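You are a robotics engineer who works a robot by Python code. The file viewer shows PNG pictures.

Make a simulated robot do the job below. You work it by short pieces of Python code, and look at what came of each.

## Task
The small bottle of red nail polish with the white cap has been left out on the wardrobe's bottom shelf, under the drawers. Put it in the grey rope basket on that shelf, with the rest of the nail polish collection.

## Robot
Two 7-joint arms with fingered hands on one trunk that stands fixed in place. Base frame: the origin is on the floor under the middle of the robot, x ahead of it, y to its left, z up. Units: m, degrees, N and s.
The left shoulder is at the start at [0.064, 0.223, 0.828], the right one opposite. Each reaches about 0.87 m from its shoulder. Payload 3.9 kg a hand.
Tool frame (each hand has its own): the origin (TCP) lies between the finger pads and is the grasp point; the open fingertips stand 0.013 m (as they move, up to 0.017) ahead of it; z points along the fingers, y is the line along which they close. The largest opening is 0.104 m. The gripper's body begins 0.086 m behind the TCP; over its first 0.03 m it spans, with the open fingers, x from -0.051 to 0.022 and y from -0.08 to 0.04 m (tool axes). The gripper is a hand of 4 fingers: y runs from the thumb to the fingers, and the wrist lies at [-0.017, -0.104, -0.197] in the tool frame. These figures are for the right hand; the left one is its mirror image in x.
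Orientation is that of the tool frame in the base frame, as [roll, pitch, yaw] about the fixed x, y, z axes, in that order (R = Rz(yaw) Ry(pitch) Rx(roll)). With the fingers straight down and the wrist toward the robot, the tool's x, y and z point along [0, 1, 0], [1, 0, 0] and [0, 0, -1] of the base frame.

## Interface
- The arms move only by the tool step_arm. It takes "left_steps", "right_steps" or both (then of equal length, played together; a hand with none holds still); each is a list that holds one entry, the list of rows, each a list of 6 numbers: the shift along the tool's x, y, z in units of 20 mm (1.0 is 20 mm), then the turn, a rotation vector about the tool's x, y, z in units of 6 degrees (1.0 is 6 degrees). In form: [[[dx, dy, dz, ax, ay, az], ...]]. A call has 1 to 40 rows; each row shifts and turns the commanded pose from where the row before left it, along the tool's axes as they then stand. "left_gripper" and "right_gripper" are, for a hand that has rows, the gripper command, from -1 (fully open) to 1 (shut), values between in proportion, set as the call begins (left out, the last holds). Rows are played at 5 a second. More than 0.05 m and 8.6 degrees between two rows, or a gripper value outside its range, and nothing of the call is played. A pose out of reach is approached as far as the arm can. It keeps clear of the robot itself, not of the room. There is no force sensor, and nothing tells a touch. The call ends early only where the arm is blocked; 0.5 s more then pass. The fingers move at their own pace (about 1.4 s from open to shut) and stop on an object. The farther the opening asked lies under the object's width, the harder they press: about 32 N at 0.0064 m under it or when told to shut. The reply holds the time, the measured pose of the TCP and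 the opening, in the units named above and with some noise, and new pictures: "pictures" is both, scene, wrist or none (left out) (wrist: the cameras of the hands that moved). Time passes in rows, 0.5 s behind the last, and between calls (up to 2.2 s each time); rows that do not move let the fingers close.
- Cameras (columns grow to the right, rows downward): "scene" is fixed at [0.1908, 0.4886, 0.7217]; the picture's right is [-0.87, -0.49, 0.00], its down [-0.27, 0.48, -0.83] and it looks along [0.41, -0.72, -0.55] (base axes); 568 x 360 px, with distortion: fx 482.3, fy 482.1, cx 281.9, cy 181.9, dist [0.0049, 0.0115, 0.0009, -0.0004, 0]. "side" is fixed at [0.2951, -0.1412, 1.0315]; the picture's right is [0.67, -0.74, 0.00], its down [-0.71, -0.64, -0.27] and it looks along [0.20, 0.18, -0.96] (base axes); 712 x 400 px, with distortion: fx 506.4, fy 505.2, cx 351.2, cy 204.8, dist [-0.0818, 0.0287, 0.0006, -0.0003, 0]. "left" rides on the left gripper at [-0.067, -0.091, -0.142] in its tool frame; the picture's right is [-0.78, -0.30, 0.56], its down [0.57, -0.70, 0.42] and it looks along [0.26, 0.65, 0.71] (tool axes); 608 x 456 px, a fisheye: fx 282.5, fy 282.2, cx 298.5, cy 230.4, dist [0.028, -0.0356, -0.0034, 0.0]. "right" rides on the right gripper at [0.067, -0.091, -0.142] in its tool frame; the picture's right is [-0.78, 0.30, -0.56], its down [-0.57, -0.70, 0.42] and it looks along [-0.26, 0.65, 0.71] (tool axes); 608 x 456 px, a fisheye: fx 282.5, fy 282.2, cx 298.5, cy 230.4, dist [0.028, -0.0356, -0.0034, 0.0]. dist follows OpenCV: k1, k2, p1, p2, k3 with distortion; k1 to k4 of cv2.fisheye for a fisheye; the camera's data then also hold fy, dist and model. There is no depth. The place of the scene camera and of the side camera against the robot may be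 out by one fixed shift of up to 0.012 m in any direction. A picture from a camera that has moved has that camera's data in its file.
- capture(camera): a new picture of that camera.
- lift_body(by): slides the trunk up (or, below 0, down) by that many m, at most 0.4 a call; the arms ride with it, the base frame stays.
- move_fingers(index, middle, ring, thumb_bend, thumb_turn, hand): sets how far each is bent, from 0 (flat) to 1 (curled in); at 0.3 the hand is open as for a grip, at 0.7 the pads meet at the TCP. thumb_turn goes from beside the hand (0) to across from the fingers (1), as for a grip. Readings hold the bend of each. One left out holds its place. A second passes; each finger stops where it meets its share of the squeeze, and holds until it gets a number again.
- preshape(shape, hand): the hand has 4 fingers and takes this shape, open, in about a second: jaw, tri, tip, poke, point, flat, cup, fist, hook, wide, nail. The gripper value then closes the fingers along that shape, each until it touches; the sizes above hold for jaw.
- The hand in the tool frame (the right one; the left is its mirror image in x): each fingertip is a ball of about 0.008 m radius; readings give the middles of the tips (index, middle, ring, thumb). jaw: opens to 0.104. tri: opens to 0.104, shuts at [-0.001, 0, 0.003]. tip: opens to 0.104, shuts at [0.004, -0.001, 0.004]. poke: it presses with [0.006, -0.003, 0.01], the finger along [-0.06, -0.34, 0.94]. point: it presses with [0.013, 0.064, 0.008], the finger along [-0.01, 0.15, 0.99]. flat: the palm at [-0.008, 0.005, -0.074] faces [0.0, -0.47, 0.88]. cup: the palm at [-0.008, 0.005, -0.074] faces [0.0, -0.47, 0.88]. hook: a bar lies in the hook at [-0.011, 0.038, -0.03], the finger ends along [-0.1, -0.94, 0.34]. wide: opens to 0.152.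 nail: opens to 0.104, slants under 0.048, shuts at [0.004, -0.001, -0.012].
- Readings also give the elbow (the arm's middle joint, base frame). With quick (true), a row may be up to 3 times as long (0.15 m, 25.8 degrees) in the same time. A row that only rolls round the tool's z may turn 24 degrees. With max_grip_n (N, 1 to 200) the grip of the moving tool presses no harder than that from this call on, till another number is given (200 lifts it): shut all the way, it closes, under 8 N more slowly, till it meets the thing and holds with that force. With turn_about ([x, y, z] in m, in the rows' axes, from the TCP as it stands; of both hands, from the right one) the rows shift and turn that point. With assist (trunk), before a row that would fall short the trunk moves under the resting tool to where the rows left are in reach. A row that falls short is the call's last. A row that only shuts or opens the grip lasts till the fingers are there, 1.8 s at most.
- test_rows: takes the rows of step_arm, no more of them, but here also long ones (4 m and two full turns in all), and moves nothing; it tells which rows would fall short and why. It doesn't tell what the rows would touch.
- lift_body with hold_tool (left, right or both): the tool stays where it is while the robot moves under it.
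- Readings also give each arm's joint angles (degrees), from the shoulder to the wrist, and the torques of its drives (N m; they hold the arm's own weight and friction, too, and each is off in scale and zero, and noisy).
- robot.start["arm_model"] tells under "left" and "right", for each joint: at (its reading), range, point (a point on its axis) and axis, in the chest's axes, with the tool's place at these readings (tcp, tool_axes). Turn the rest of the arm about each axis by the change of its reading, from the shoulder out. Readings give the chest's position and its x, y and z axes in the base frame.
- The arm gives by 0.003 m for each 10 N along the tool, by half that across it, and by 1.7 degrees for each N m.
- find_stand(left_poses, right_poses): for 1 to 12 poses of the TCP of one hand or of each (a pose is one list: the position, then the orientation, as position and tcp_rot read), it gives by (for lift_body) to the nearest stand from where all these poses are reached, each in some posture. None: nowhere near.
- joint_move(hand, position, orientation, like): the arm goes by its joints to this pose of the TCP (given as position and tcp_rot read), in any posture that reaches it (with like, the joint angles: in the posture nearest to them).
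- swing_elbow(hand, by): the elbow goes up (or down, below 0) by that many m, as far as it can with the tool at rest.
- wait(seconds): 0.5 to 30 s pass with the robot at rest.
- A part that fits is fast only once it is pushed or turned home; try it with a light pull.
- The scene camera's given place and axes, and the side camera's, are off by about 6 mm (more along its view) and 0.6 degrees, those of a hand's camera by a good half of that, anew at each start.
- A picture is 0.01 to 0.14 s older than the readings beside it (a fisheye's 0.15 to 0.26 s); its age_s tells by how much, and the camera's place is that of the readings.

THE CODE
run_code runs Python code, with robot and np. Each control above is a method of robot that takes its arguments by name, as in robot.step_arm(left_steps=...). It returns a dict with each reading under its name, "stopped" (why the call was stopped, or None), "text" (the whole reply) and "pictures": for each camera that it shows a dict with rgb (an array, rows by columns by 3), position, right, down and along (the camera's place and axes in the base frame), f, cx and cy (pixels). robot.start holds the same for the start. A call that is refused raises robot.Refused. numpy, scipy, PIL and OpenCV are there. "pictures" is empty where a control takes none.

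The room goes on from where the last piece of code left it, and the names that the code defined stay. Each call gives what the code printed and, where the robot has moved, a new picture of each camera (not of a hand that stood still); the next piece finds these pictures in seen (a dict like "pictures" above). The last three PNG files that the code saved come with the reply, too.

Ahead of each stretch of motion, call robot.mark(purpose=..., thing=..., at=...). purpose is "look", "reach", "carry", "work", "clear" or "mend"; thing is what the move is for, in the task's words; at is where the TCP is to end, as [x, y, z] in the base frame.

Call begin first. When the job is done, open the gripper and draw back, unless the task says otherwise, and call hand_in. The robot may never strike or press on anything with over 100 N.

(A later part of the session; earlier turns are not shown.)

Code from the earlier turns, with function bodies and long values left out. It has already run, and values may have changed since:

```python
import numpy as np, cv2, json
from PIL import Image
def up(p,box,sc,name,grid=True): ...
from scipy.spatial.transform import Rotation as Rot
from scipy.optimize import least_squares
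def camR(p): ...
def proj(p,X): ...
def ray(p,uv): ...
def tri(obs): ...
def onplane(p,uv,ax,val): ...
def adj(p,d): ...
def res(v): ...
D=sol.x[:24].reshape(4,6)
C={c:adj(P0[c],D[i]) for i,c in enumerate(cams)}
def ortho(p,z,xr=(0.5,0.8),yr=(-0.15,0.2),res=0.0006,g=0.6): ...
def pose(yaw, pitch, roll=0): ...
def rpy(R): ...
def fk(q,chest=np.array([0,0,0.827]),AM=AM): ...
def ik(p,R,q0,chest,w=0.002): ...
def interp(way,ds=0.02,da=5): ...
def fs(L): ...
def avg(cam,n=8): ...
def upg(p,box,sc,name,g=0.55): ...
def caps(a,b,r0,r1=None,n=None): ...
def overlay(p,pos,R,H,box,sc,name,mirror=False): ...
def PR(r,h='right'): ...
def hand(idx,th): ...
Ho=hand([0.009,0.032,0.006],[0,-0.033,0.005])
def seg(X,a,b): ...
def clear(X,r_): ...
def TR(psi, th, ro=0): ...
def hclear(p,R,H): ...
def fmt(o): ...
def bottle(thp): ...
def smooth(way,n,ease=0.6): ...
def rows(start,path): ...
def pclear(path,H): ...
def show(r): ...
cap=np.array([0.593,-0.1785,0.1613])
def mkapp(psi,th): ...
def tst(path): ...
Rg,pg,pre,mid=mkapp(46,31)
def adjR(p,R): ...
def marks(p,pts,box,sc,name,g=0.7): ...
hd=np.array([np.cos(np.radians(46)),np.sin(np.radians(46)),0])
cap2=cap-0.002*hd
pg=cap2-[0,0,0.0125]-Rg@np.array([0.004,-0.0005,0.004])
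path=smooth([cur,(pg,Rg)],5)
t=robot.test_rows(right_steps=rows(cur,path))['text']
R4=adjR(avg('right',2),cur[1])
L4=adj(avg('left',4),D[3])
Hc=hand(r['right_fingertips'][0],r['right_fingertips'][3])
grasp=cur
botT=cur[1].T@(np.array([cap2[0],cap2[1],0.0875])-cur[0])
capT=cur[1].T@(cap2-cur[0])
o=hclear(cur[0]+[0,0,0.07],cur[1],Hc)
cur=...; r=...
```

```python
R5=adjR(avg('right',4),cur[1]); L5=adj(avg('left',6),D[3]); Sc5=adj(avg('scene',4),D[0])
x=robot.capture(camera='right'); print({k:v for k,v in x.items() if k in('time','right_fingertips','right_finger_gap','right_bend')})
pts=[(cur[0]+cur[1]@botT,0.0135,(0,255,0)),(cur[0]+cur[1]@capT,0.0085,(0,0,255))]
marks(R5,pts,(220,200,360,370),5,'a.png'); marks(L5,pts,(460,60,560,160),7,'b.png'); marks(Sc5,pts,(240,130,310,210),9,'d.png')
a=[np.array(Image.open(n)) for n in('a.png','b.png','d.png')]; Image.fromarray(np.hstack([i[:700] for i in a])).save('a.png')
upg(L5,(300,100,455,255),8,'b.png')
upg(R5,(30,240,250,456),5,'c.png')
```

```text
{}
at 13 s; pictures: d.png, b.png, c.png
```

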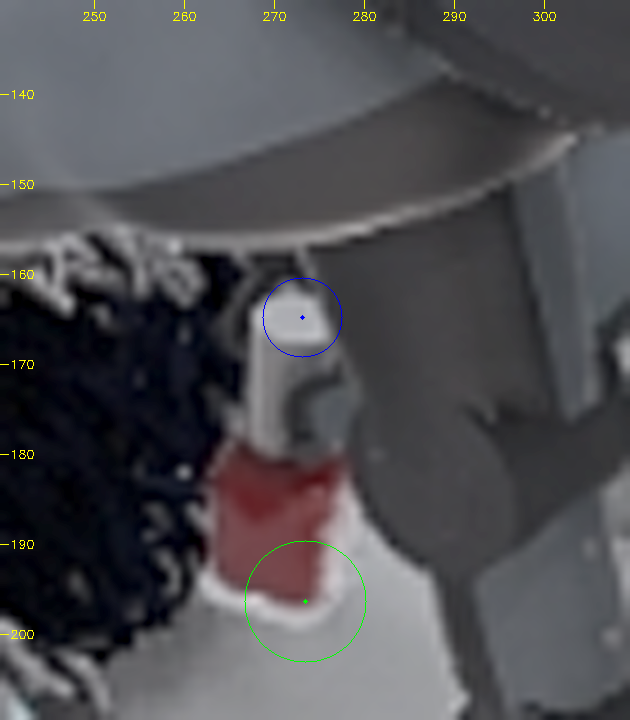

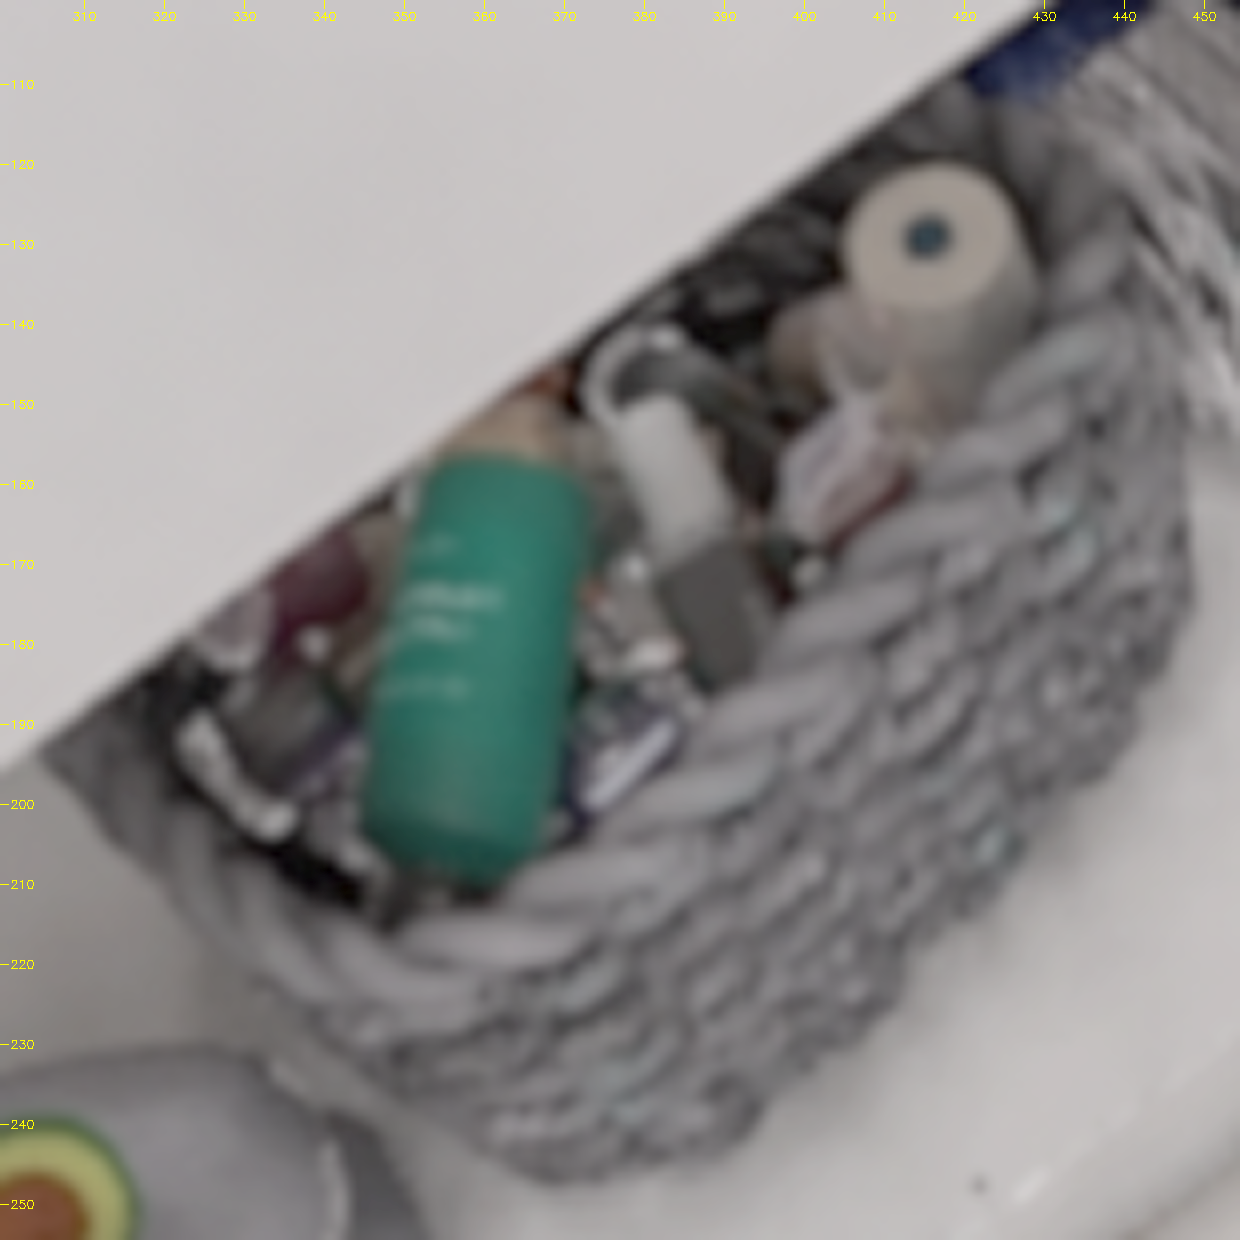

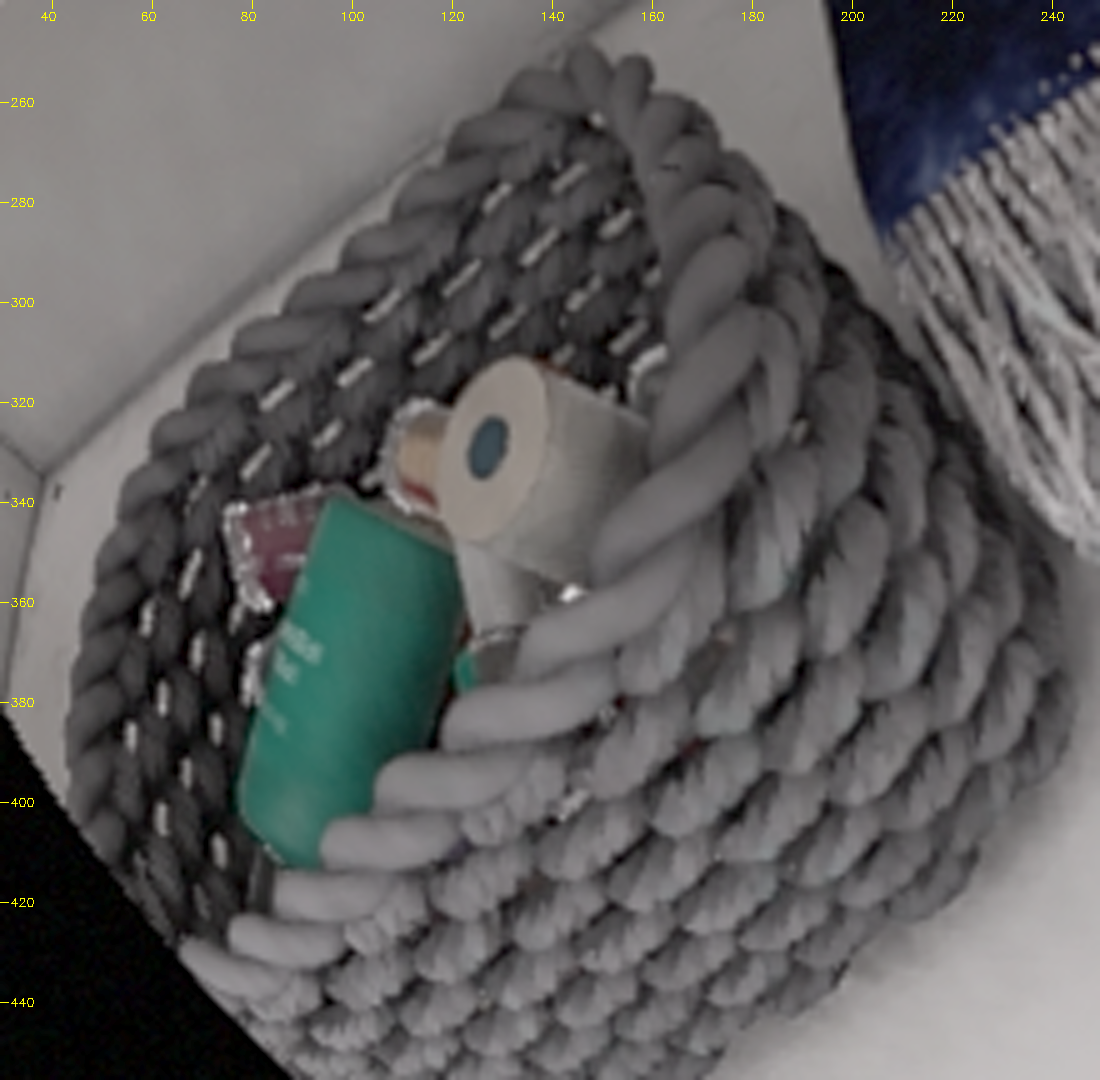

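```python
marks(R5,pts,(220,200,360,370),6,'a.png'); marks(L5,pts,(465,70,545,150),11,'b.png')
C['L5']=L5; C['R5']=R5
O={'roll':dict(scene=(208.6,194),L5=(415.5,129),R5=(127,329)),
'purple_hl':dict(L5=(378,195),left=(395.5,224)),
'spark':dict(L5=(381,181.5),L1=(365.5,160),scene=(166,256.5)),
'greenbody_topL':dict(L5=(382,172),L1=(367,148),scene=(170,244)),
'greenbody_topR':dict(L5=(392,167.5),L1=(378,144),scene=(180,236)),
'greenbody_botL':dict(L5=(388,186),scene=(180,259),left=(405,216)),
'green_near':dict(L5=(355,208),right=(106,118),R5=(86,409)),
'capbase':dict(L5=(386,167),scene=(174,238),R5=(129,366)),
'orange':dict(L5=(374,174),L1=(359,152)),
}
for k,o in O.items(): print(k,*tri([(C[c],uv) for c,uv in o.items()]))
kw=dict(xr=(0.57,0.72),yr=(-0.03,0.13),res=0.0004,g=0.5)
Image.fromarray(np.vstack([np.hstack([ortho(C[c],z,**kw) for c in('scene','L1','L5','left')]) for z in (0.18,0.165,0.15)])).save('c.png')
```

```text
roll [ 0.6388 -0.041   0.2283] [array([-0.1,  1.1]), array([ 0.8, -0.1]), array([-1.6, -2.1])]
purple_hl [0.6307 0.0732 0.1614] [array([-0.3,  0.2]), array([ 0.3, -0.2])]
spark [0.6654 0.053  0.1463] [array([-0.6, -0. ]), array([ 0.1, -1.1]), array([0.7, 1. ])]
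greenbody_topL [0.6638 0.0413 0.1671] [array([-0.1, -0.2]), array([-0.3, -0.5]), array([0.4, 0.7])]
greenbody_topR [0.6544 0.0233 0.1721] [array([-0.3, -0.3]), array([-0.9, -2.1]), array([1.3, 2.2])]
greenbody_botL [0.6404 0.0477 0.151 ] [array([0.5, 0.5]), array([-0.2, -0.4]), array([-0.3, -0.2])]
green_near [0.6343 0.1161 0.1631] [array([ 1.7, -0.3]), array([-0.6, -3. ]), array([2.8, 1.3])]
capbase [0.6675 0.0277 0.1665] [array([ 1. , -0.6]), array([0. , 1.6]), array([-1.7, -1.6])]
orange [0.6945 0.053  0.1414] [array([-0.,  0.]), array([ 0., -0.])]
at 13 s; pictures: a.png, b.png, c.png
```

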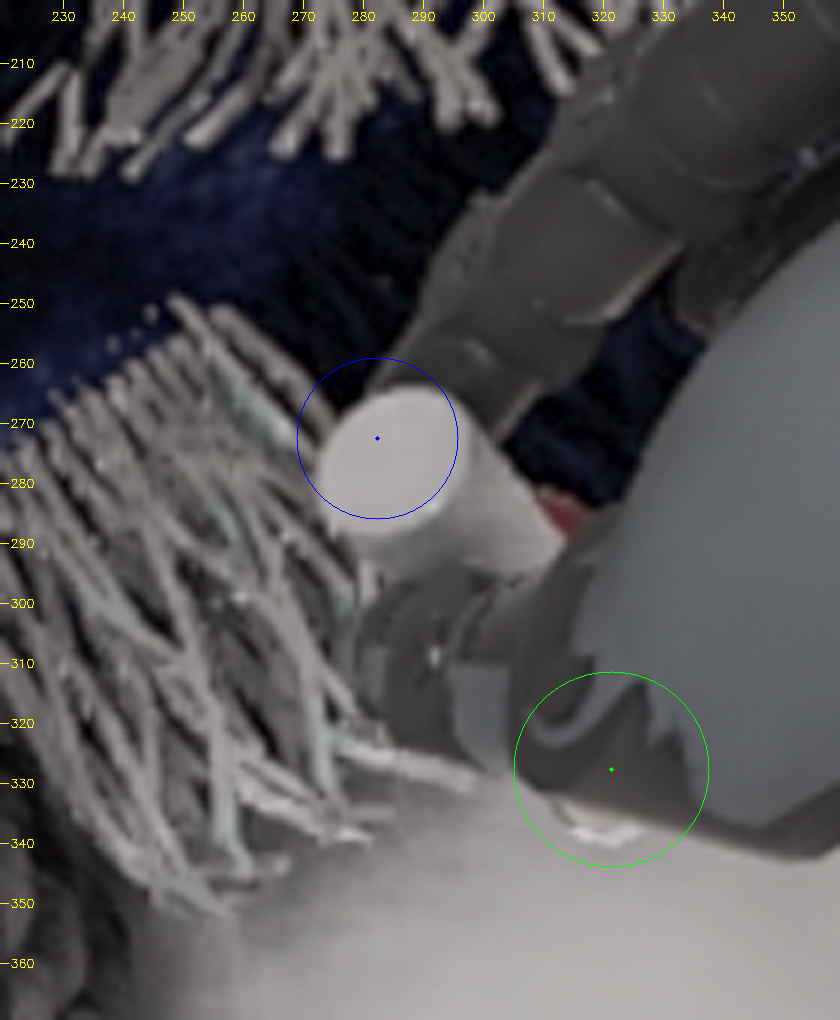

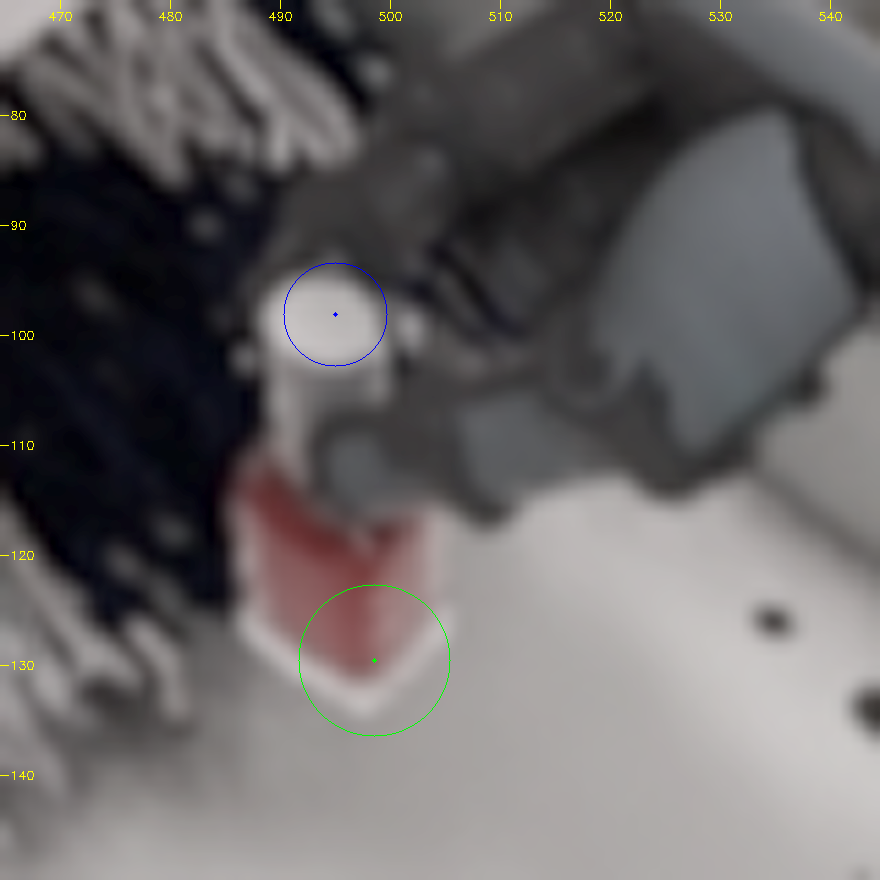

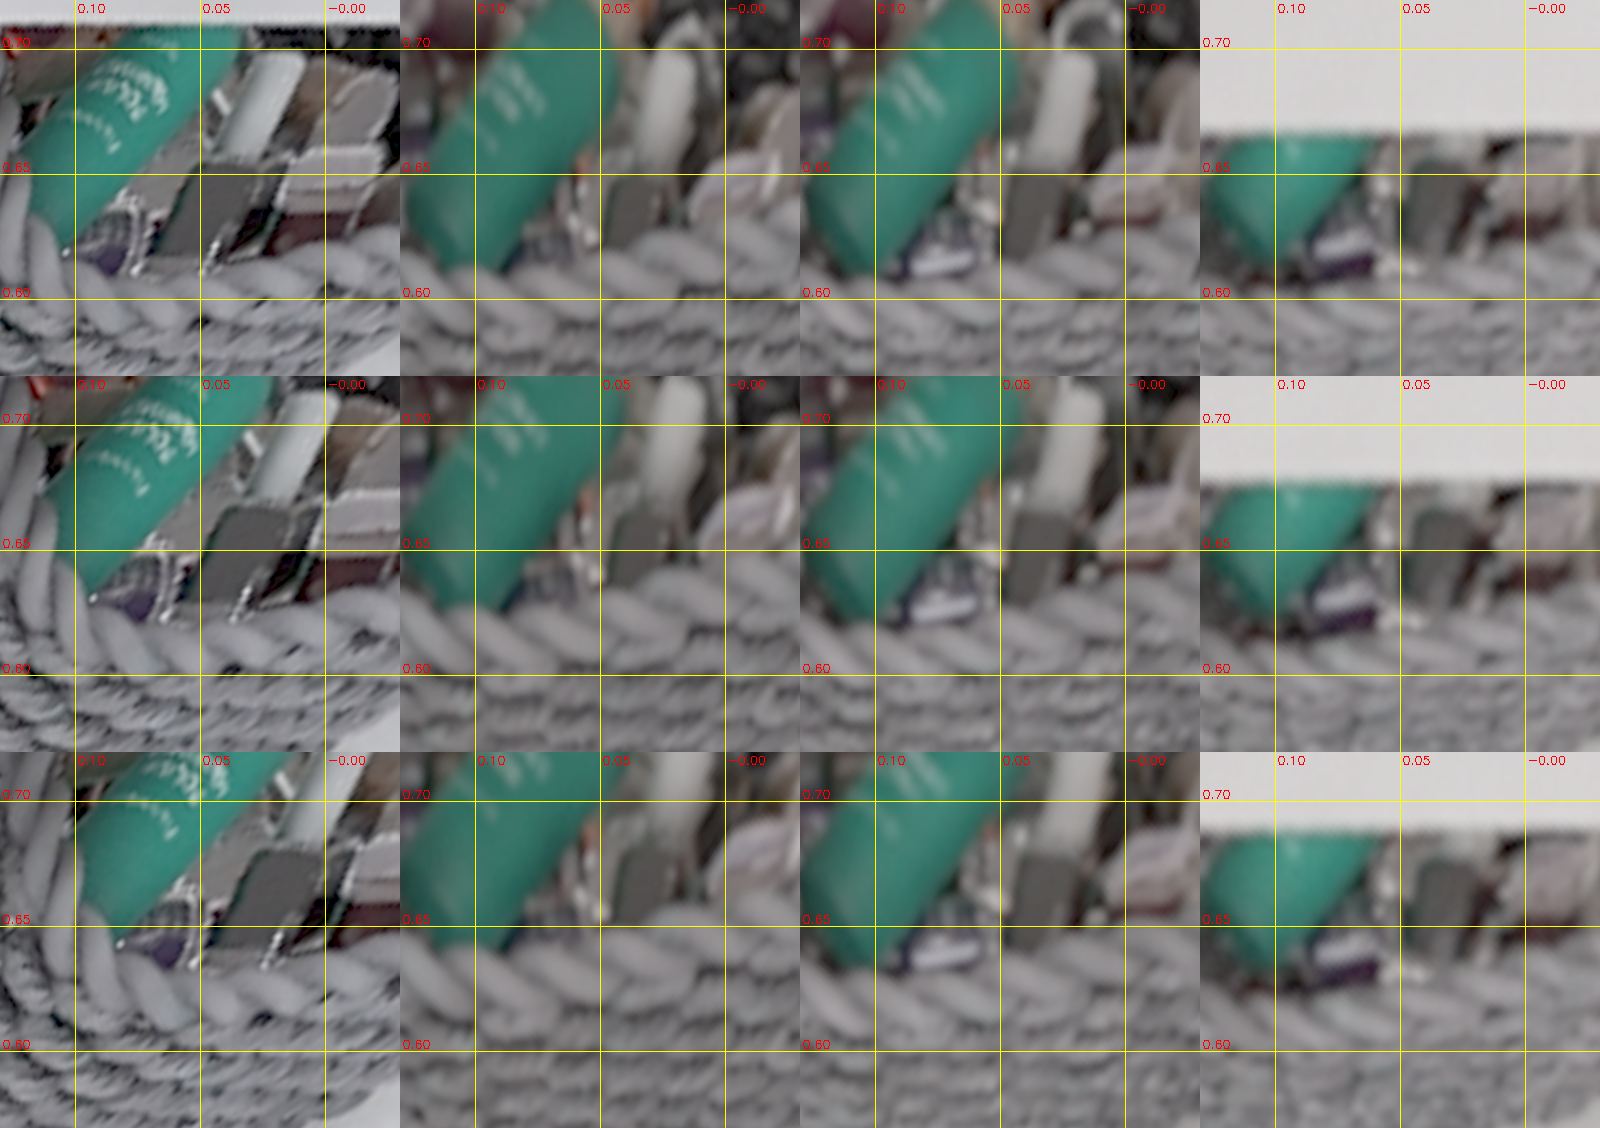

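```python
botT=np.array([-0.049,0.006,0.0365]); capT=np.array([0.0125,-0.002,-0.002])
def bmodel(botT,capT):
    d=(botT-capT)/np.linalg.norm(botT-capT)
    e1=grasp[1].T@np.array([1,0,0.]); e1-=d*(e1@d); e1/=np.linalg.norm(e1); e2=np.cross(d,e1)
    B=caps(capT+d*0.008,capT+d*0.03,0.0085)
    for s1 in(-1,0,1):
        for s2 in(-1,0,1):
            o=(e1*s1+e2*s2)*0.011; B+=caps(botT+o-d*0.003,botT+o-d*0.037,0.003,n=4)
    return np.array(B),d
B,dB=bmodel(botT,capT)
Hc=hand([0.0084,0.0108,0.0041],[-0.002,-0.017,0.003])
def both(p,R,H=None):
    o=hclear(p,R,Hc if H is None else H); b=hclear(p,R,B)
    return {**{k:o[k] for k in('drawer','rim','roll','green','door')},**{'b_'+k:b[k] for k in('rim','roll','green')}}
def pboth(path):
    o=[both(p,R) for p,R in path]; return {k:min(x[k] for x in o) for k in o[0]}
goal=np.array([0.637,0.05,0.166])
for psi in (40,48):
  for th in (33,38,42):
    for ro in (8,15,22):
        R=TR(psi,th,ro); p=goal-R@botT
        print(psi,th,ro,p.round(3),fmt(both(p,R)),'| open',fmt({k:v for k,v in both(p,R,Ho).items() if k in('rim','roll','drawer')}),(R@dB).round(2))
print()
for th in (8,14,20):
  for ro in (0,10,20):
    R=TR(45,th,ro); low=np.min((B[:,:3]@R.T)[:,2]-B[:,3]); p=np.array([0.6,0.055,0.221-low]); p[0]=0.6-(R@botT)[0]+0.02
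    print(th,ro,p.round(3),fmt(both(p,R)))
```

```text
40 33 8 [0.625 0.057 0.226] drawer 37 rim -4 roll 21 green 35 door 292 b_rim 16 b_roll 59 b_green 0 | open drawer 37 rim -4 roll 21 [ 0.14 -0.18 -0.97]
40 33 15 [0.621 0.061 0.224] drawer 42 rim -5 roll 23 green 33 door 294 b_rim 14 b_roll 59 b_green -0 | open drawer 42 rim -5 roll 23 [ 0.22 -0.24 -0.95]
40 33 22 [0.616 0.064 0.222] drawer 46 rim -7 roll 25 green 32 door 296 b_rim 12 b_roll 59 b_green -0 | open drawer 46 rim -7 roll 25 [ 0.3  -0.29 -0.91]
40 38 8 [0.629 0.06  0.226] drawer 26 rim 1 roll 21 green 32 door 296 b_rim 19 b_roll 59 b_green -1 | open drawer 26 rim 1 roll 21 [ 0.08 -0.23 -0.97]
40 38 15 [0.625 0.064 0.225] drawer 33 rim -0 roll 23 green 31 door 298 b_rim 17 b_roll 59 b_green -1 | open drawer 33 rim -0 roll 23 [ 0.16 -0.29 -0.94]
40 38 22 [0.62  0.067 0.223] drawer 38 rim -2 roll 25 green 30 door 300 b_rim 15 b_roll 59 b_green -1 | open drawer 38 rim -4 roll 25 [ 0.24 -0.35 -0.91]
40 42 8 [0.632 0.063 0.226] drawer 16 rim 5 roll 21 green 30 door 300 b_rim 20 b_roll 59 b_green -2 | open drawer 16 rim 5 roll 21 [ 0.03 -0.27 -0.96]
40 42 15 [0.628 0.066 0.224] drawer 26 rim 3 roll 23 green 29 door 302 b_rim 19 b_roll 60 b_green -2 | open drawer 26 rim 3 roll 23 [ 0.11 -0.33 -0.94]
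40 42 22 [0.623 0.069 0.223] drawer 31 rim 2 roll 26 green 28 door 304 b_rim 17 b_roll 59 b_green -2 | open drawer 31 rim -2 roll 26 [ 0.19 -0.39 -0.9 ]
48 33 8 [0.624 0.055 0.226] drawer 36 rim -3 roll 12 green 37 door 275 b_rim 16 b_roll 58 b_green -0 | open drawer 36 rim -3 roll 12 [ 0.17 -0.15 -0.97]
48 33 15 [0.619 0.058 0.224] drawer 42 rim -4 roll 14 green 36 door 272 b_rim 14 b_roll 58 b_green -0 | open drawer 42 rim -4 roll 14 [ 0.25 -0.21 -0.95]
48 33 22 [0.614 0.061 0.222] drawer 46 rim -6 roll 17 green 35 door 267 b_rim 12 b_roll 57 b_green -0 | open drawer 46 rim -9 roll 17 [ 0.34 -0.25 -0.91]
48 38 8 [0.628 0.059 0.226] drawer 26 rim 2 roll 13 green 35 door 283 b_rim 19 b_roll 58 b_green -0 | open drawer 26 rim 2 roll 13 [ 0.11 -0.22 -0.97]
48 38 15 [0.623 0.062 0.225] drawer 32 rim 0 roll 15 green 34 door 279 b_rim 17 b_roll 58 b_green -0 | open drawer 32 rim 0 roll 15 [ 0.2  -0.27 -0.94]
48 38 22 [0.618 0.064 0.223] drawer 37 rim -1 roll 18 green 33 door 274 b_rim 14 b_roll 57 b_green -0 | open drawer 37 rim -7 roll 18 [ 0.28 -0.31 -0.91]
48 42 8 [0.631 0.062 0.226] drawer 18 rim 6 roll 14 green 32 door 289 b_rim 21 b_roll 58 b_green -2 | open drawer 18 rim 6 roll 14 [ 0.06 -0.27 -0.96]
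48 42 15 [0.626 0.065 0.224] drawer 25 rim 4 roll 17 green 32 door 285 b_rim 19 b_roll 58 b_green -1 | open drawer 25 rim 2 roll 17 [ 0.15 -0.32 -0.94]
48 42 22 [0.62  0.067 0.223] drawer 31 rim 3 roll 20 green 31 door 280 b_rim 16 b_roll 58 b_green -1 | open drawer 31 rim -5 roll 20 [ 0.24 -0.36 -0.9 ]

8 0 [0.595 0.055 0.281] drawer 26 rim 29 roll 43 green 95 door 287 b_rim 18 b_roll 77 b_green 46
8 10 [0.589 0.055 0.279] drawer 24 rim 33 roll 43 green 96 door 283 b_rim 18 b_roll 74 b_green 46
8 20 [0.583 0.055 0.277] drawer 23 rim 36 roll 44 green 94 door 277 b_rim 18 b_roll 70 b_green 46
14 0 [0.599 0.055 0.282] drawer 16 rim 33 roll 43 green 97 door 287 b_rim 18 b_roll 74 b_green 45
14 10 [0.593 0.055 0.281] drawer 15 rim 37 roll 43 green 95 door 283 b_rim 17 b_roll 70 b_green 45
14 20 [0.587 0.055 0.28 ] drawer 13 rim 42 roll 45 green 95 door 276 b_rim 19 b_roll 67 b_green 48
20 0 [0.603 0.055 0.283] drawer 5 rim 38 roll 42 green 95 door 287 b_rim 17 b_roll 71 b_green 42
20 10 [0.597 0.055 0.282] drawer 6 rim 42 roll 43 green 95 door 283 b_rim 17 b_roll 67 b_green 44
20 20 [0.591 0.055 0.282] drawer 4 rim 47 roll 47 green 95 door 275 b_rim 18 b_roll 63 b_green 48
at 13 s; pictures: none, as the robot has not moved
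```

```python
Rp=TR(44,42,10); pp=np.array([0.637,0.05,0.167])-Rp@botT
A_=np.array
way=[cur,(A_([0.558,-0.125,0.256]),TR(47,25,3)),(A_([0.548,-0.02,0.280]),TR(48,17,7)),(A_([0.578,0.038,0.282]),TR(47,13,9)),(A_([0.607,0.055,0.272]),TR(46,17,10)),(A_([0.624,0.06,0.25]),TR(45,30,10)),(pp,Rp)]
cp=smooth(way,34,0.3)
q=np.array(r['right_joint angles']); ch=np.array(r['chest position'])
for i,(p,R) in enumerate(cp):
    q,e=ik(p,R,q,ch); J=fk(q,ch)[2]
    print(i+1,p.round(3),(p+R@botT).round(3),fmt(both(p,R)),np.round(q),J[3].round(2))
print(robot.test_rows(right_steps=rows(cur,cp))['text'])
```

```text
1 [ 0.584 -0.179  0.221] [ 0.593 -0.178  0.16 ] drawer 54 rim 94 roll 114 green 229 door 53 b_rim 87 b_roll 109 b_green 220 [ -7.  -7.  -2.  84.  12. -12.  50.] [ 0.06 -0.19  0.43]
2 [ 0.581 -0.173  0.226] [ 0.591 -0.172  0.165] drawer 51 rim 91 roll 111 green 226 door 59 b_rim 82 b_roll 104 b_green 215 [ -8.  -8.  -3.  85.  12. -11.  50.] [ 0.06 -0.18  0.43]
3 [ 0.577 -0.166  0.231] [ 0.588 -0.165  0.17 ] drawer 48 rim 89 roll 107 green 223 door 65 b_rim 77 b_roll 99 b_green 210 [-10.  -8.  -4.  87.  12. -11.  50.] [ 0.05 -0.18  0.43]
4 [ 0.573 -0.159  0.236] [ 0.585 -0.157  0.176] drawer 45 rim 87 roll 103 green 220 door 72 b_rim 71 b_roll 93 b_green 205 [-11.  -8.  -5.  88.  12. -11.  49.] [ 0.05 -0.18  0.43]
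5 [ 0.569 -0.151  0.241] [ 0.582 -0.149  0.181] drawer 42 rim 86 roll 100 green 217 door 79 b_rim 65 b_roll 87 b_green 199 [-12.  -9.  -6.  89.  11. -10.  49.] [ 0.04 -0.18  0.43]
6 [ 0.566 -0.143  0.246] [ 0.579 -0.141  0.186] drawer 39 rim 85 roll 95 green 214 door 87 b_rim 59 b_roll 81 b_green 193 [-13.  -9.  -7.  90.  11.  -9.  49.] [ 0.04 -0.17  0.43]
7 [ 0.562 -0.135  0.251] [ 0.576 -0.132  0.191] drawer 35 rim 84 roll 91 green 211 door 95 b_rim 53 b_roll 75 b_green 187 [-14.  -9.  -8.  91.  11.  -9.  49.] [ 0.03 -0.17  0.43]
8 [ 0.558 -0.125  0.256] [ 0.573 -0.122  0.196] drawer 33 rim 83 roll 87 green 208 door 104 b_rim 48 b_roll 68 b_green 180 [-15. -10.  -9.  92.  11.  -8.  49.] [ 0.03 -0.17  0.43]
9 [ 0.555 -0.115  0.26 ] [ 0.57  -0.112  0.201] drawer 31 rim 83 roll 84 green 204 door 114 b_rim 44 b_roll 62 b_green 174 [-16. -11. -11.  92.  11.  -7.  48.] [ 0.02 -0.16  0.44]
10 [ 0.552 -0.105  0.264] [ 0.568 -0.101  0.205] drawer 30 rim 83 roll 81 green 199 door 124 b_rim 41 b_roll 57 b_green 167 [-17. -11. -12.  93.  11.  -6.  48.] [ 0.02 -0.16  0.44]
11 [ 0.549 -0.094  0.267] [ 0.566 -0.089  0.208] drawer 28 rim 82 roll 78 green 194 door 135 b_rim 37 b_roll 51 b_green 160 [-17. -12. -13.  93.  10.  -5.  47.] [ 0.02 -0.16  0.44]
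12 [ 0.547 -0.082  0.27 ] [ 0.565 -0.077  0.212] drawer 27 rim 82 roll 76 green 188 door 146 b_rim 33 b_roll 47 b_green 152 [-18. -13. -14.  93.  10.  -4.  47.] [ 0.01 -0.15  0.44]
13 [ 0.545 -0.07   0.273] [ 0.564 -0.064  0.215] drawer 26 rim 81 roll 74 green 181 door 158 b_rim 31 b_roll 44 b_green 143 [-18. -13. -15.  92.  10.  -2.  46.] [ 0.01 -0.15  0.44]
14 [ 0.545 -0.057  0.275] [ 0.565 -0.051  0.217] drawer 25 rim 81 roll 73 green 174 door 171 b_rim 29 b_roll 43 b_green 134 [-18. -14. -16.  91.  10.  -1.  46.] [ 0.01 -0.14  0.44]
15 [ 0.545 -0.044  0.277] [ 0.566 -0.038  0.219] drawer 23 rim 80 roll 73 green 167 door 183 b_rim 27 b_roll 41 b_green 124 [-18. -15. -17.  90.  10.   1.  45.] [ 0.02 -0.14  0.44]
16 [ 0.546 -0.031  0.279] [ 0.568 -0.024  0.222] drawer 22 rim 75 roll 74 green 159 door 196 b_rim 25 b_roll 39 b_green 115 [-18. -16. -17.  89.  10.   3.  45.] [ 0.02 -0.13  0.45]
17 [ 0.548 -0.018  0.28 ] [ 0.571 -0.01   0.224] drawer 21 rim 70 roll 71 green 150 door 209 b_rim 23 b_roll 38 b_green 104 [-17. -17. -18.  87.  10.   5.  44.] [ 0.02 -0.13  0.45]
18 [ 0.552 -0.005  0.282] [0.576 0.003 0.226] drawer 19 rim 65 roll 65 green 142 door 223 b_rim 21 b_roll 40 b_green 94 [-16. -18. -18.  85.  10.   7.  43.] [ 0.03 -0.12  0.45]
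19 [0.557 0.008 0.283] [0.582 0.016 0.228] drawer 18 rim 59 roll 59 green 134 door 235 b_rim 20 b_roll 44 b_green 84 [-14. -19. -18.  82.  11.   9.  43.] [ 0.04 -0.12  0.45]
20 [0.563 0.019 0.283] [0.589 0.029 0.229] drawer 17 rim 53 roll 54 green 125 door 245 b_rim 17 b_roll 49 b_green 75 [-13. -20. -18.  79.  11.  11.  42.] [ 0.04 -0.11  0.45]
21 [0.57  0.03  0.283] [0.597 0.039 0.229] drawer 16 rim 47 roll 49 green 117 door 255 b_rim 13 b_roll 54 b_green 66 [-10. -22. -17.  76.  12.  13.  41.] [ 0.05 -0.11  0.45]
22 [0.579 0.039 0.282] [0.606 0.048 0.227] drawer 16 rim 41 roll 44 green 108 door 263 b_rim 11 b_roll 59 b_green 57 [ -8. -22. -16.  74.  17.  14.  36.] [ 0.07 -0.11  0.45]
23 [0.589 0.046 0.279] [0.616 0.054 0.225] drawer 17 rim 36 roll 39 green 99 door 269 b_rim 13 b_roll 63 b_green 48 [ -5. -22. -16.  73.  23.  14.  29.] [ 0.08 -0.11  0.45]
24 [0.599 0.051 0.276] [0.625 0.058 0.221] drawer 19 rim 33 roll 34 green 90 door 273 b_rim 17 b_roll 67 b_green 40 [ -3. -22. -15.  72.  32.  13.  21.] [ 0.09 -0.11  0.45]
25 [0.607 0.055 0.272] [0.632 0.06  0.216] drawer 20 rim 30 roll 31 green 82 door 276 b_rim 21 b_roll 68 b_green 32 [ -1. -22. -14.  72.  43.  11.   8.] [ 0.1  -0.11  0.45]
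26 [0.613 0.057 0.267] [0.637 0.06  0.211] drawer 20 rim 28 roll 28 green 75 door 279 b_rim 23 b_roll 69 b_green 25 [  0. -22. -11.  73.  61.   8. -12.] [ 0.1  -0.11  0.45]
27 [0.618 0.059 0.262] [0.639 0.059 0.205] drawer 20 rim 25 roll 26 green 69 door 281 b_rim 24 b_roll 67 b_green 18 [  1. -22.  -6.  75.  91.   4. -44.] [ 0.1  -0.11  0.45]
28 [0.621 0.059 0.257] [0.64  0.058 0.199] drawer 20 rim 22 roll 23 green 63 door 283 b_rim 23 b_roll 66 b_green 12 [  4. -15. -12.  74. 110.  11. -56.] [ 0.12 -0.14  0.44]
29 [0.623 0.06  0.252] [0.64  0.056 0.193] drawer 19 rim 19 roll 22 green 57 door 286 b_rim 23 b_roll 64 b_green 6 [  6. -12. -15.  73. 118.  15. -61.] [ 0.13 -0.15  0.44]
30 [0.625 0.06  0.246] [0.64  0.054 0.187] drawer 19 rim 16 roll 20 green 52 door 289 b_rim 22 b_roll 63 b_green 2 [  7. -11. -16.  73. 123.  19. -66.] [ 0.13 -0.16  0.44]
31 [0.627 0.061 0.241] [0.639 0.053 0.181] drawer 19 rim 13 roll 19 green 46 door 292 b_rim 21 b_roll 61 b_green -0 [  9. -11. -17.  72. 126.  22. -69.] [ 0.14 -0.16  0.44]
32 [0.628 0.062 0.236] [0.638 0.052 0.176] drawer 20 rim 10 roll 19 green 41 door 294 b_rim 21 b_roll 61 b_green -2 [ 10. -10. -17.  71. 128.  24. -71.] [ 0.15 -0.16  0.44]
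33 [0.629 0.063 0.231] [0.638 0.051 0.171] drawer 20 rim 8 roll 19 green 36 door 295 b_rim 21 b_roll 60 b_green -1 [ 11. -10. -17.  69. 130.  26. -74.] [ 0.15 -0.16  0.44]
34 [0.63  0.063 0.227] [0.637 0.05  0.167] drawer 20 rim 6 roll 18 green 32 door 297 b_rim 21 b_roll 59 b_green -1 [ 12. -11. -17.  68. 131.  28. -75.] [ 0.16 -0.16  0.45]
right hand would fall short: row 10, 11, 12, 13, 14, 15, 16, 17, 18, 19, 20, 21, 22, 23, 24, 25, 26, 27, 28, 29, 30, 31, 32, 33, 34 (row 10: the arm would meet the robot's body; short by 0.009 m and 1.0 degrees; another posture of the arm reaches the last pose; with assist the robot looks for a place from which the rows are in reach)
right fingertips at the last pose, as now bent (base frame): [[0.644, 0.063, 0.232], [0.594, 0.029, 0.257], [0.582, 0.015, 0.248], [0.618, 0.074, 0.221]]
at 13 s; pictures: scene, side
```

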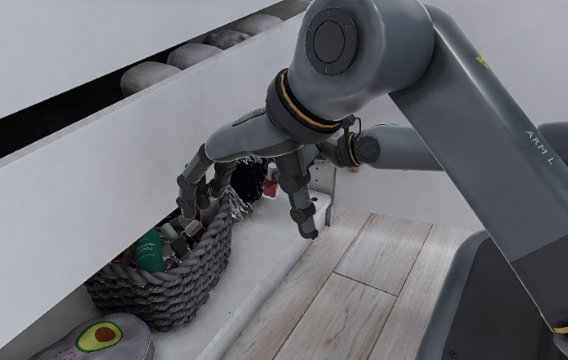

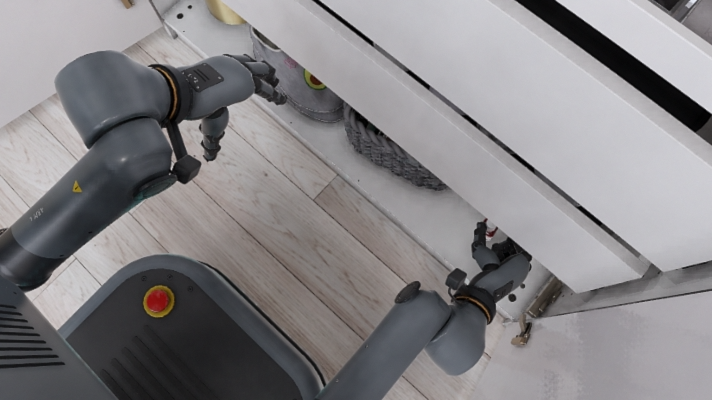

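```python
def mk(ps1,ps2,ps3,dx,n=30):
    Rp=TR(ps3,42,10); pp=np.array([0.637,0.05,0.167])-Rp@botT
    way=[cur,(A_([0.558+dx,-0.125,0.256]),TR(ps1,25,3)),(A_([0.548+dx,-0.02,0.281]),TR(ps2,16,7)),(A_([0.578+dx/2,0.038,0.282]),TR(ps2,13,9)),(A_([0.607,0.055,0.272]),TR((ps2*2+ps3)/3,17,10)),(A_([0.624,0.06,0.25]),TR((ps2+ps3*2)/3,30,10)),(pp,Rp)]
    return smooth(way,n,0.3)
for a in ((52,58,50,0.0),(55,62,52,0.01),(58,68,55,0.01),(60,75,58,0.015),(52,58,50,0.02),(40,40,44,0.02)):
    cp=mk(*a); print(a,fmt(pboth(cp))); print('    ',tst(cp)[:230])
```

```text
(52, 58, 50, 0.0) drawer 14 rim 6 roll 14 green 34 door 53 b_rim 12 b_roll 39 b_green -2
     right hand would fall short: row 21 (row 21: the arm would meet the robot's body; short by 0.005 m and 1.0 degrees; another posture of the arm reaches the last pose; with assist the robot looks for a place from which the rows are 
(55, 62, 52, 0.01) drawer 13 rim 7 roll 12 green 34 door 52 b_rim 12 b_roll 29 b_green -3
     right hand would fall short: row 22 (row 22: the arm would meet the robot's body; short by 0.004 m and 1.0 degrees; another posture of the arm reaches the last pose; with assist the robot looks for a place from which the rows are 
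(58, 68, 55, 0.01) drawer 13 rim 7 roll 10 green 35 door 52 b_rim 12 b_roll 30 b_green -3
     right hand would fall short: row 24, 25, 26, 27, 28, 29, 30 (row 24: the arm would meet the robot's body; short by 0.006 m and 3.0 degrees; another posture of the arm reaches the last pose; with assist the robot looks for a place 
(60, 75, 58, 0.015) drawer 13 rim 8 roll 8 green 35 door 52 b_rim 12 b_roll 26 b_green -3
     right hand would fall short: row 26, 27, 28, 29, 30 (row 26: the arm would meet the robot's body; short by 0.007 m and 4.0 degrees; another posture of the arm reaches the last pose; with assist the robot looks for a place from whi
(52, 58, 50, 0.02) drawer 13 rim 6 roll 14 green 34 door 53 b_rim 13 b_roll 18 b_green -2
     right hand would fall short: row 21 (row 21: the arm would meet the robot's body; short by 0.006 m and 1.0 degrees; another posture of the arm reaches the last pose; with assist the robot looks for a place from which the rows are 
(40, 40, 44, 0.02) drawer 15 rim 6 roll 18 green 32 door 54 b_rim 13 b_roll 17 b_green -1
     right hand would fall short: row 5, 6, 7, 8, 9, 10, 11, 12, 13, 14, 15, 16, 17, 18, 19, 20 (row 5: the arm would meet the robot's body; short by 0.011 m and 1.0 degrees; another posture of the arm reaches the last pose; with assis
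at 13 s; pictures: scene, side
```

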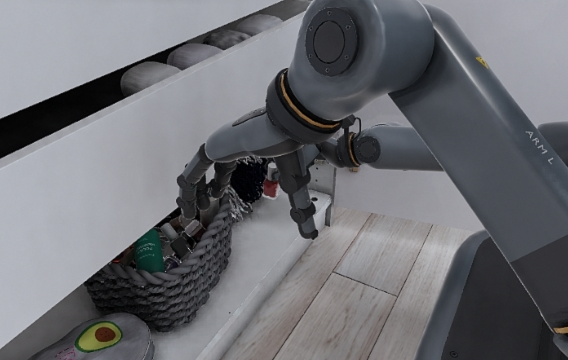

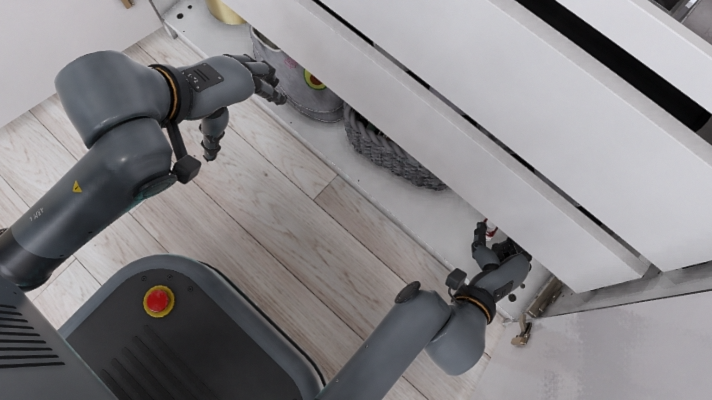

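```python
def ikq(p,R,q0,ch,j,val):
    def f(q):
        a,b,_=fk(q,ch); return np.r_[(a-p)*100,Rot.from_matrix(b@R.T).as_rotvec()*20,(q[j]-val)*0.3]
    s=least_squares(f,q0); return s.x,np.linalg.norm(s.fun[:6])
q0=np.array(r['right_joint angles'])
print(fk(q0,ch)[0],cur[0],fk(q0,ch)[2][3],r['right_elbow'])
def curve(p,R,q0,vals):
    q=q0.copy()
    for v in vals:
        q,e=ikq(p,R,q,ch,1,v); J=fk(q,ch)[2]; print('  ',np.round(q),round(e,3),J[3].round(3))
curve(*cur,q0,(-15,-11,-7,-3,1,5,10,15,20,25))
for p,R in ((A_([0.595,0.05,0.278]),TR(47,14,10)),(pp,Rp)):
    print(p); curve(p,R,np.array([5,-12,-20,72,100,15,-50.]),(-20,-15,-10,-5,0,5,10,15,20))
```

```text
[ 0.5877 -0.1845  0.217 ] [ 0.5875 -0.1845  0.2164] [ 0.0682 -0.1873  0.4287] [0.0685, -0.1844, 0.4308]
   [ -5. -15.   8.  86.  27. -19.  25.] 0.0 [ 0.077 -0.153  0.435]
   [ -6. -11.   3.  85.  21. -15.  36.] 0.0 [ 0.072 -0.17   0.431]
   [ -6.  -7.  -1.  83.  11. -12.  50.] 0.0 [ 0.068 -0.187  0.429]
   [-6. -3. -6. 80. -3. -8. 69.] 0.0 [ 0.067 -0.205  0.427]
   [ -6.   1.  -8.  74. -33.  -3. 104.] 0.0 [ 0.068 -0.224  0.426]
   [ -6.   5.  -8.  71. -61.  -0. 135.] 0.304 [ 0.07  -0.243  0.427]
   [ -5.  10.  -9.  70. -92.   0. 172.] 0.516 [ 0.072 -0.269  0.43 ]
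   [  -4.   15.  -10.   71. -121.    0.  206.] 0.262 [ 0.077 -0.294  0.435]
   [  -2.   20.  -18.   70. -107.   -5.  199.] 0.0 [ 0.085 -0.314  0.441]
   [ -0.  25. -26.  69. -93. -10. 194.] 0.0 [ 0.094 -0.333  0.449]
[0.595 0.05  0.278]
   [ -3. -20.  -1.  74. 137. -13. -85.] 0.0 [ 0.085 -0.124  0.444]
   [  -2.  -15.   -5.   70.  159.  -14. -102.] 0.0 [ 0.091 -0.146  0.438]
   [   1.  -10.  -10.   65.  183.  -17. -119.] 0.0 [ 0.102 -0.167  0.433]
   [   3.   -5.  -17.   61.  204.  -21. -132.] 0.0 [ 0.114 -0.188  0.432]
   [   7.    0.  -26.   58.  223.  -26. -142.] 0.0 [ 0.13  -0.208  0.433]
   [  11.    5.  -37.   57.  240.  -32. -148.] 0.0 [ 0.148 -0.227  0.436]
   [  16.   10.  -49.   56.  256.  -38. -152.] 0.0 [ 0.171 -0.246  0.444]
   [  23.   15.  -64.   56.  273.  -46. -153.] 0.0 [ 0.203 -0.263  0.459]
   [  41.   20.  -97.   58.  303.  -62. -147.] 0.056 [ 0.272 -0.271  0.506]
[0.6302 0.0635 0.2265]
   [  9. -20.  -4.  68. 129.  20. -89.] 0.0 [ 0.139 -0.12   0.454]
   [ 11. -15. -11.  68. 130.  24. -82.] 0.0 [ 0.147 -0.14   0.449]
   [ 13. -10. -18.  68. 131.  29. -75.] 0.0 [ 0.158 -0.16   0.446]
   [ 16.  -5. -25.  68. 134.  33. -68.] 0.0 [ 0.172 -0.18   0.447]
   [ 19.   0. -33.  68. 137.  38. -61.] 0.0 [ 0.19  -0.199  0.452]
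   [ 24.   5. -42.  67. 142.  42. -53.] 0.0 [ 0.213 -0.218  0.462]
   [ 32.  10. -53.  66. 148.  47. -44.] 0.0 [ 0.245 -0.233  0.48 ]
   [ 49.  15. -78.  64. 163.  55. -25.] 0.106 [ 0.305 -0.235  0.534]
   [ 49.  17. -79.  67. 164.  54. -25.] 0.842 [ 0.307 -0.246  0.537]
at 13 s; pictures: none, as the robot has not moved
```

```python
def mk(ps1,ps2,ps3,th1,th2,ro,dx,n=34):
    Rp=TR(ps3,42,10); pp=np.array([0.637,0.05,0.167])-Rp@botT
    way=[cur,(A_([0.56+dx/2,-0.125,0.256]),TR(ps1,th1,ro*0.4)),(A_([0.548+dx,-0.02,0.28]),TR(ps2,th2+1,ro*0.8)),(A_([0.578+dx/2,0.038,0.281]),TR(ps2,th2,ro)),(A_([0.607,0.055,0.272]),TR((ps2*2+ps3)/3,th2*0.5+11,(ro+10)/2)),(A_([0.624,0.06,0.25]),TR((ps2+ps3*2)/3,30,10)),(pp,Rp)]
    return smooth(way,n,0.3)
import time,re
t0=time.time(); rng=np.random.default_rng(0); RES=[]
for i in range(36):
    a=(int(rng.choice([48,52,56])),int(rng.choice([50,54,58])),int(rng.choice([44,48,52])),int(rng.choice([14,20,26])),int(rng.choice([8,12,16])),int(rng.choice([0,10,20])),float(rng.choice([0,0.01,0.02])))
    cp=mk(*a); t=tst(cp); RES.append((a,t))
    print(a,'|',t[:22] if t.startswith('every') else t[29:150])
    if time.time()-t0>100: break
```

```text
(56, 54, 48, 14, 8, 0, 0.0) | row 23 (row 23: the arm would meet the robot's body; short by 0.008 m and 2.0 degrees; another posture of the arm reaches
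(48, 50, 52, 20, 16, 10, 0.01) | row 15, 16, 17, 18, 19, 20, 21, 22, 23, 24, 25, 26, 27, 28, 29, 30, 31, 32, 33, 34 (row 15: the arm would meet the robot'
(56, 58, 48, 20, 12, 20, 0.0) | row 25 (row 25: the arm would meet the robot's body; short by 0.005 m and 2.0 degrees; another posture of the arm reaches
(56, 58, 44, 20, 16, 10, 0.0) | row 23, 24, 25, 26, 27, 28, 29, 30, 31, 32, 33, 34 (row 23: the arm would meet the robot's body; short by 0.008 m and 1.0
(56, 58, 52, 14, 8, 20, 0.0) | row 26 (row 26: the arm would meet the robot's body; short by 0.005 m and 2.0 degrees; another posture of the arm reaches
(52, 50, 44, 20, 12, 10, 0.0) | row 23 (row 23: the arm would meet the robot's body; short by 0.006 m and 1.0 degrees; another posture of the arm reaches
(48, 50, 44, 26, 12, 10, 0.0) | row 22 (row 22: the arm would meet the robot's body; short by 0.012 m and 1.0 degrees; another posture of the arm reaches
(52, 58, 48, 20, 16, 20, 0.02) | every row is in reach
(52, 58, 52, 20, 16, 20, 0.02) | row 25 (row 25: the arm would meet the robot's body; short by 0.005 m and 2.0 degrees; another posture of the arm reaches
(52, 58, 44, 20, 16, 20, 0.01) | row 24 (row 24: the arm would meet the robot's body; short by 0.005 m and 1.0 degrees; another posture of the arm reaches
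(52, 50, 48, 20, 16, 20, 0.0) | row 24 (row 24: the arm would meet the robot's body; short by 0.004 m and 1.0 degrees; another posture of the arm reaches
(56, 54, 48, 26, 12, 0, 0.0) | row 18, 19, 20, 21, 22, 23, 24, 25, 26, 27, 28, 29, 30, 31, 32, 33, 34 (row 18: the arm would meet the robot's body; shor
(56, 54, 48, 20, 16, 10, 0.0) | row 19, 21, 22, 23, 24, 25, 26, 27, 28, 29, 30, 31, 32, 33, 34 (row 19: the arm would meet the robot's body; short by 0.0
(56, 50, 44, 26, 12, 0, 0.0) | row 16, 17, 18, 19, 20, 21, 22, 23, 24, 25, 26, 27, 28, 29, 30, 31, 32, 33, 34 (row 16: the arm would meet the robot's bo
(52, 58, 48, 26, 8, 0, 0.02) | row 22 (row 22: the arm would meet the robot's body; short by 0.003 m and 0.0 degrees; another posture of the arm reaches
(56, 50, 44, 26, 12, 10, 0.0) | row 24 (row 24: the arm would meet the robot's body; short by 0.007 m and 1.0 degrees; another posture of the arm reaches
(56, 54, 52, 26, 16, 0, 0.02) | row 17, 18, 19, 20, 21, 22, 23, 24, 25, 26, 27, 28, 29, 30, 31, 32, 33, 34 (row 17: the arm would meet the robot's body; 
(48, 54, 48, 26, 8, 20, 0.0) | row 25 (row 25: the arm would meet the robot's body; short by 0.005 m and 2.0 degrees; another posture of the arm reaches
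(52, 54, 52, 14, 16, 20, 0.02) | row 25 (row 25: the arm would meet the robot's body; short by 0.006 m and 2.0 degrees; another posture of the arm reaches
(48, 58, 52, 14, 12, 10, 0.0) | row 25 (row 25: the arm would meet the robot's body; short by 0.01 m and 2.0 degrees; another posture of the arm reaches 
(52, 54, 52, 26, 12, 10, 0.01) | row 24 (row 24: the arm would meet the robot's body; short by 0.004 m and 1.0 degrees; another posture of the arm reaches
(56, 50, 48, 14, 12, 20, 0.01) | row 25 (row 25: the arm would meet the robot's body; short by 0.003 m and 1.0 degrees; another posture of the arm reaches
(52, 58, 48, 26, 8, 10, 0.02) | row 24 (row 24: the arm would meet the robot's body; short by 0.004 m and 1.0 degrees; another posture of the arm reaches
(56, 54, 48, 20, 12, 0, 0.02) | row 18, 19, 20, 21, 22, 23, 24, 25, 26, 27, 28, 29, 30, 31, 32, 33, 34 (row 18: the arm would meet the robot's body; shor
(48, 54, 44, 26, 16, 20, 0.02) | row 24 (row 24: the arm would meet the robot's body; short by 0.006 m and 2.0 degrees; another posture of the arm reaches
(56, 50, 44, 14, 16, 20, 0.02) | row 24 (row 24: the arm would meet the robot's body; short by 0.007 m and 1.0 degrees; another posture of the arm reaches
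(56, 58, 52, 14, 8, 20, 0.0) | row 26 (row 26: the arm would meet the robot's body; short by 0.005 m and 2.0 degrees; another posture of the arm reaches
(56, 58, 52, 20, 8, 10, 0.02) | row 25 (row 25: the arm would meet the robot's body; short by 0.006 m and 2.0 degrees; another posture of the arm reaches
(52, 58, 48, 26, 8, 10, 0.0) | every row is in reach
(48, 58, 52, 14, 16, 20, 0.0) | row 25 (row 25: the arm would meet the robot's body; short by 0.004 m and 1.0 degrees; another posture of the arm reaches
(52, 54, 48, 20, 8, 20, 0.02) | row 25 (row 25: the arm would meet the robot's body; short by 0.007 m and 3.0 degrees; another posture of the arm reaches
(48, 58, 52, 14, 12, 10, 0.0) | row 25 (row 25: the arm would meet the robot's body; short by 0.01 m and 2.0 degrees; another posture of the arm reaches 
(56, 58, 44, 14, 8, 20, 0.0) | row 25 (row 25: the arm would meet the robot's body; short by 0.003 m and 1.0 degrees; another posture of the arm reaches
(52, 58, 52, 14, 8, 10, 0.02) | row 25 (row 25: the arm would meet the robot's body; short by 0.008 m and 3.0 degrees; another posture of the arm reaches
(52, 50, 48, 20, 8, 10, 0.02) | row 24 (row 24: the arm would meet the robot's body; short by 0.004 m and 1.0 degrees; another posture of the arm reaches
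(56, 50, 48, 26, 8, 0, 0.0) | row 18 (row 18: the arm would meet the robot's body; short by 0.012 m and 1.0 degrees; another posture of the arm reaches
at 13 s; pictures: scene, side
```

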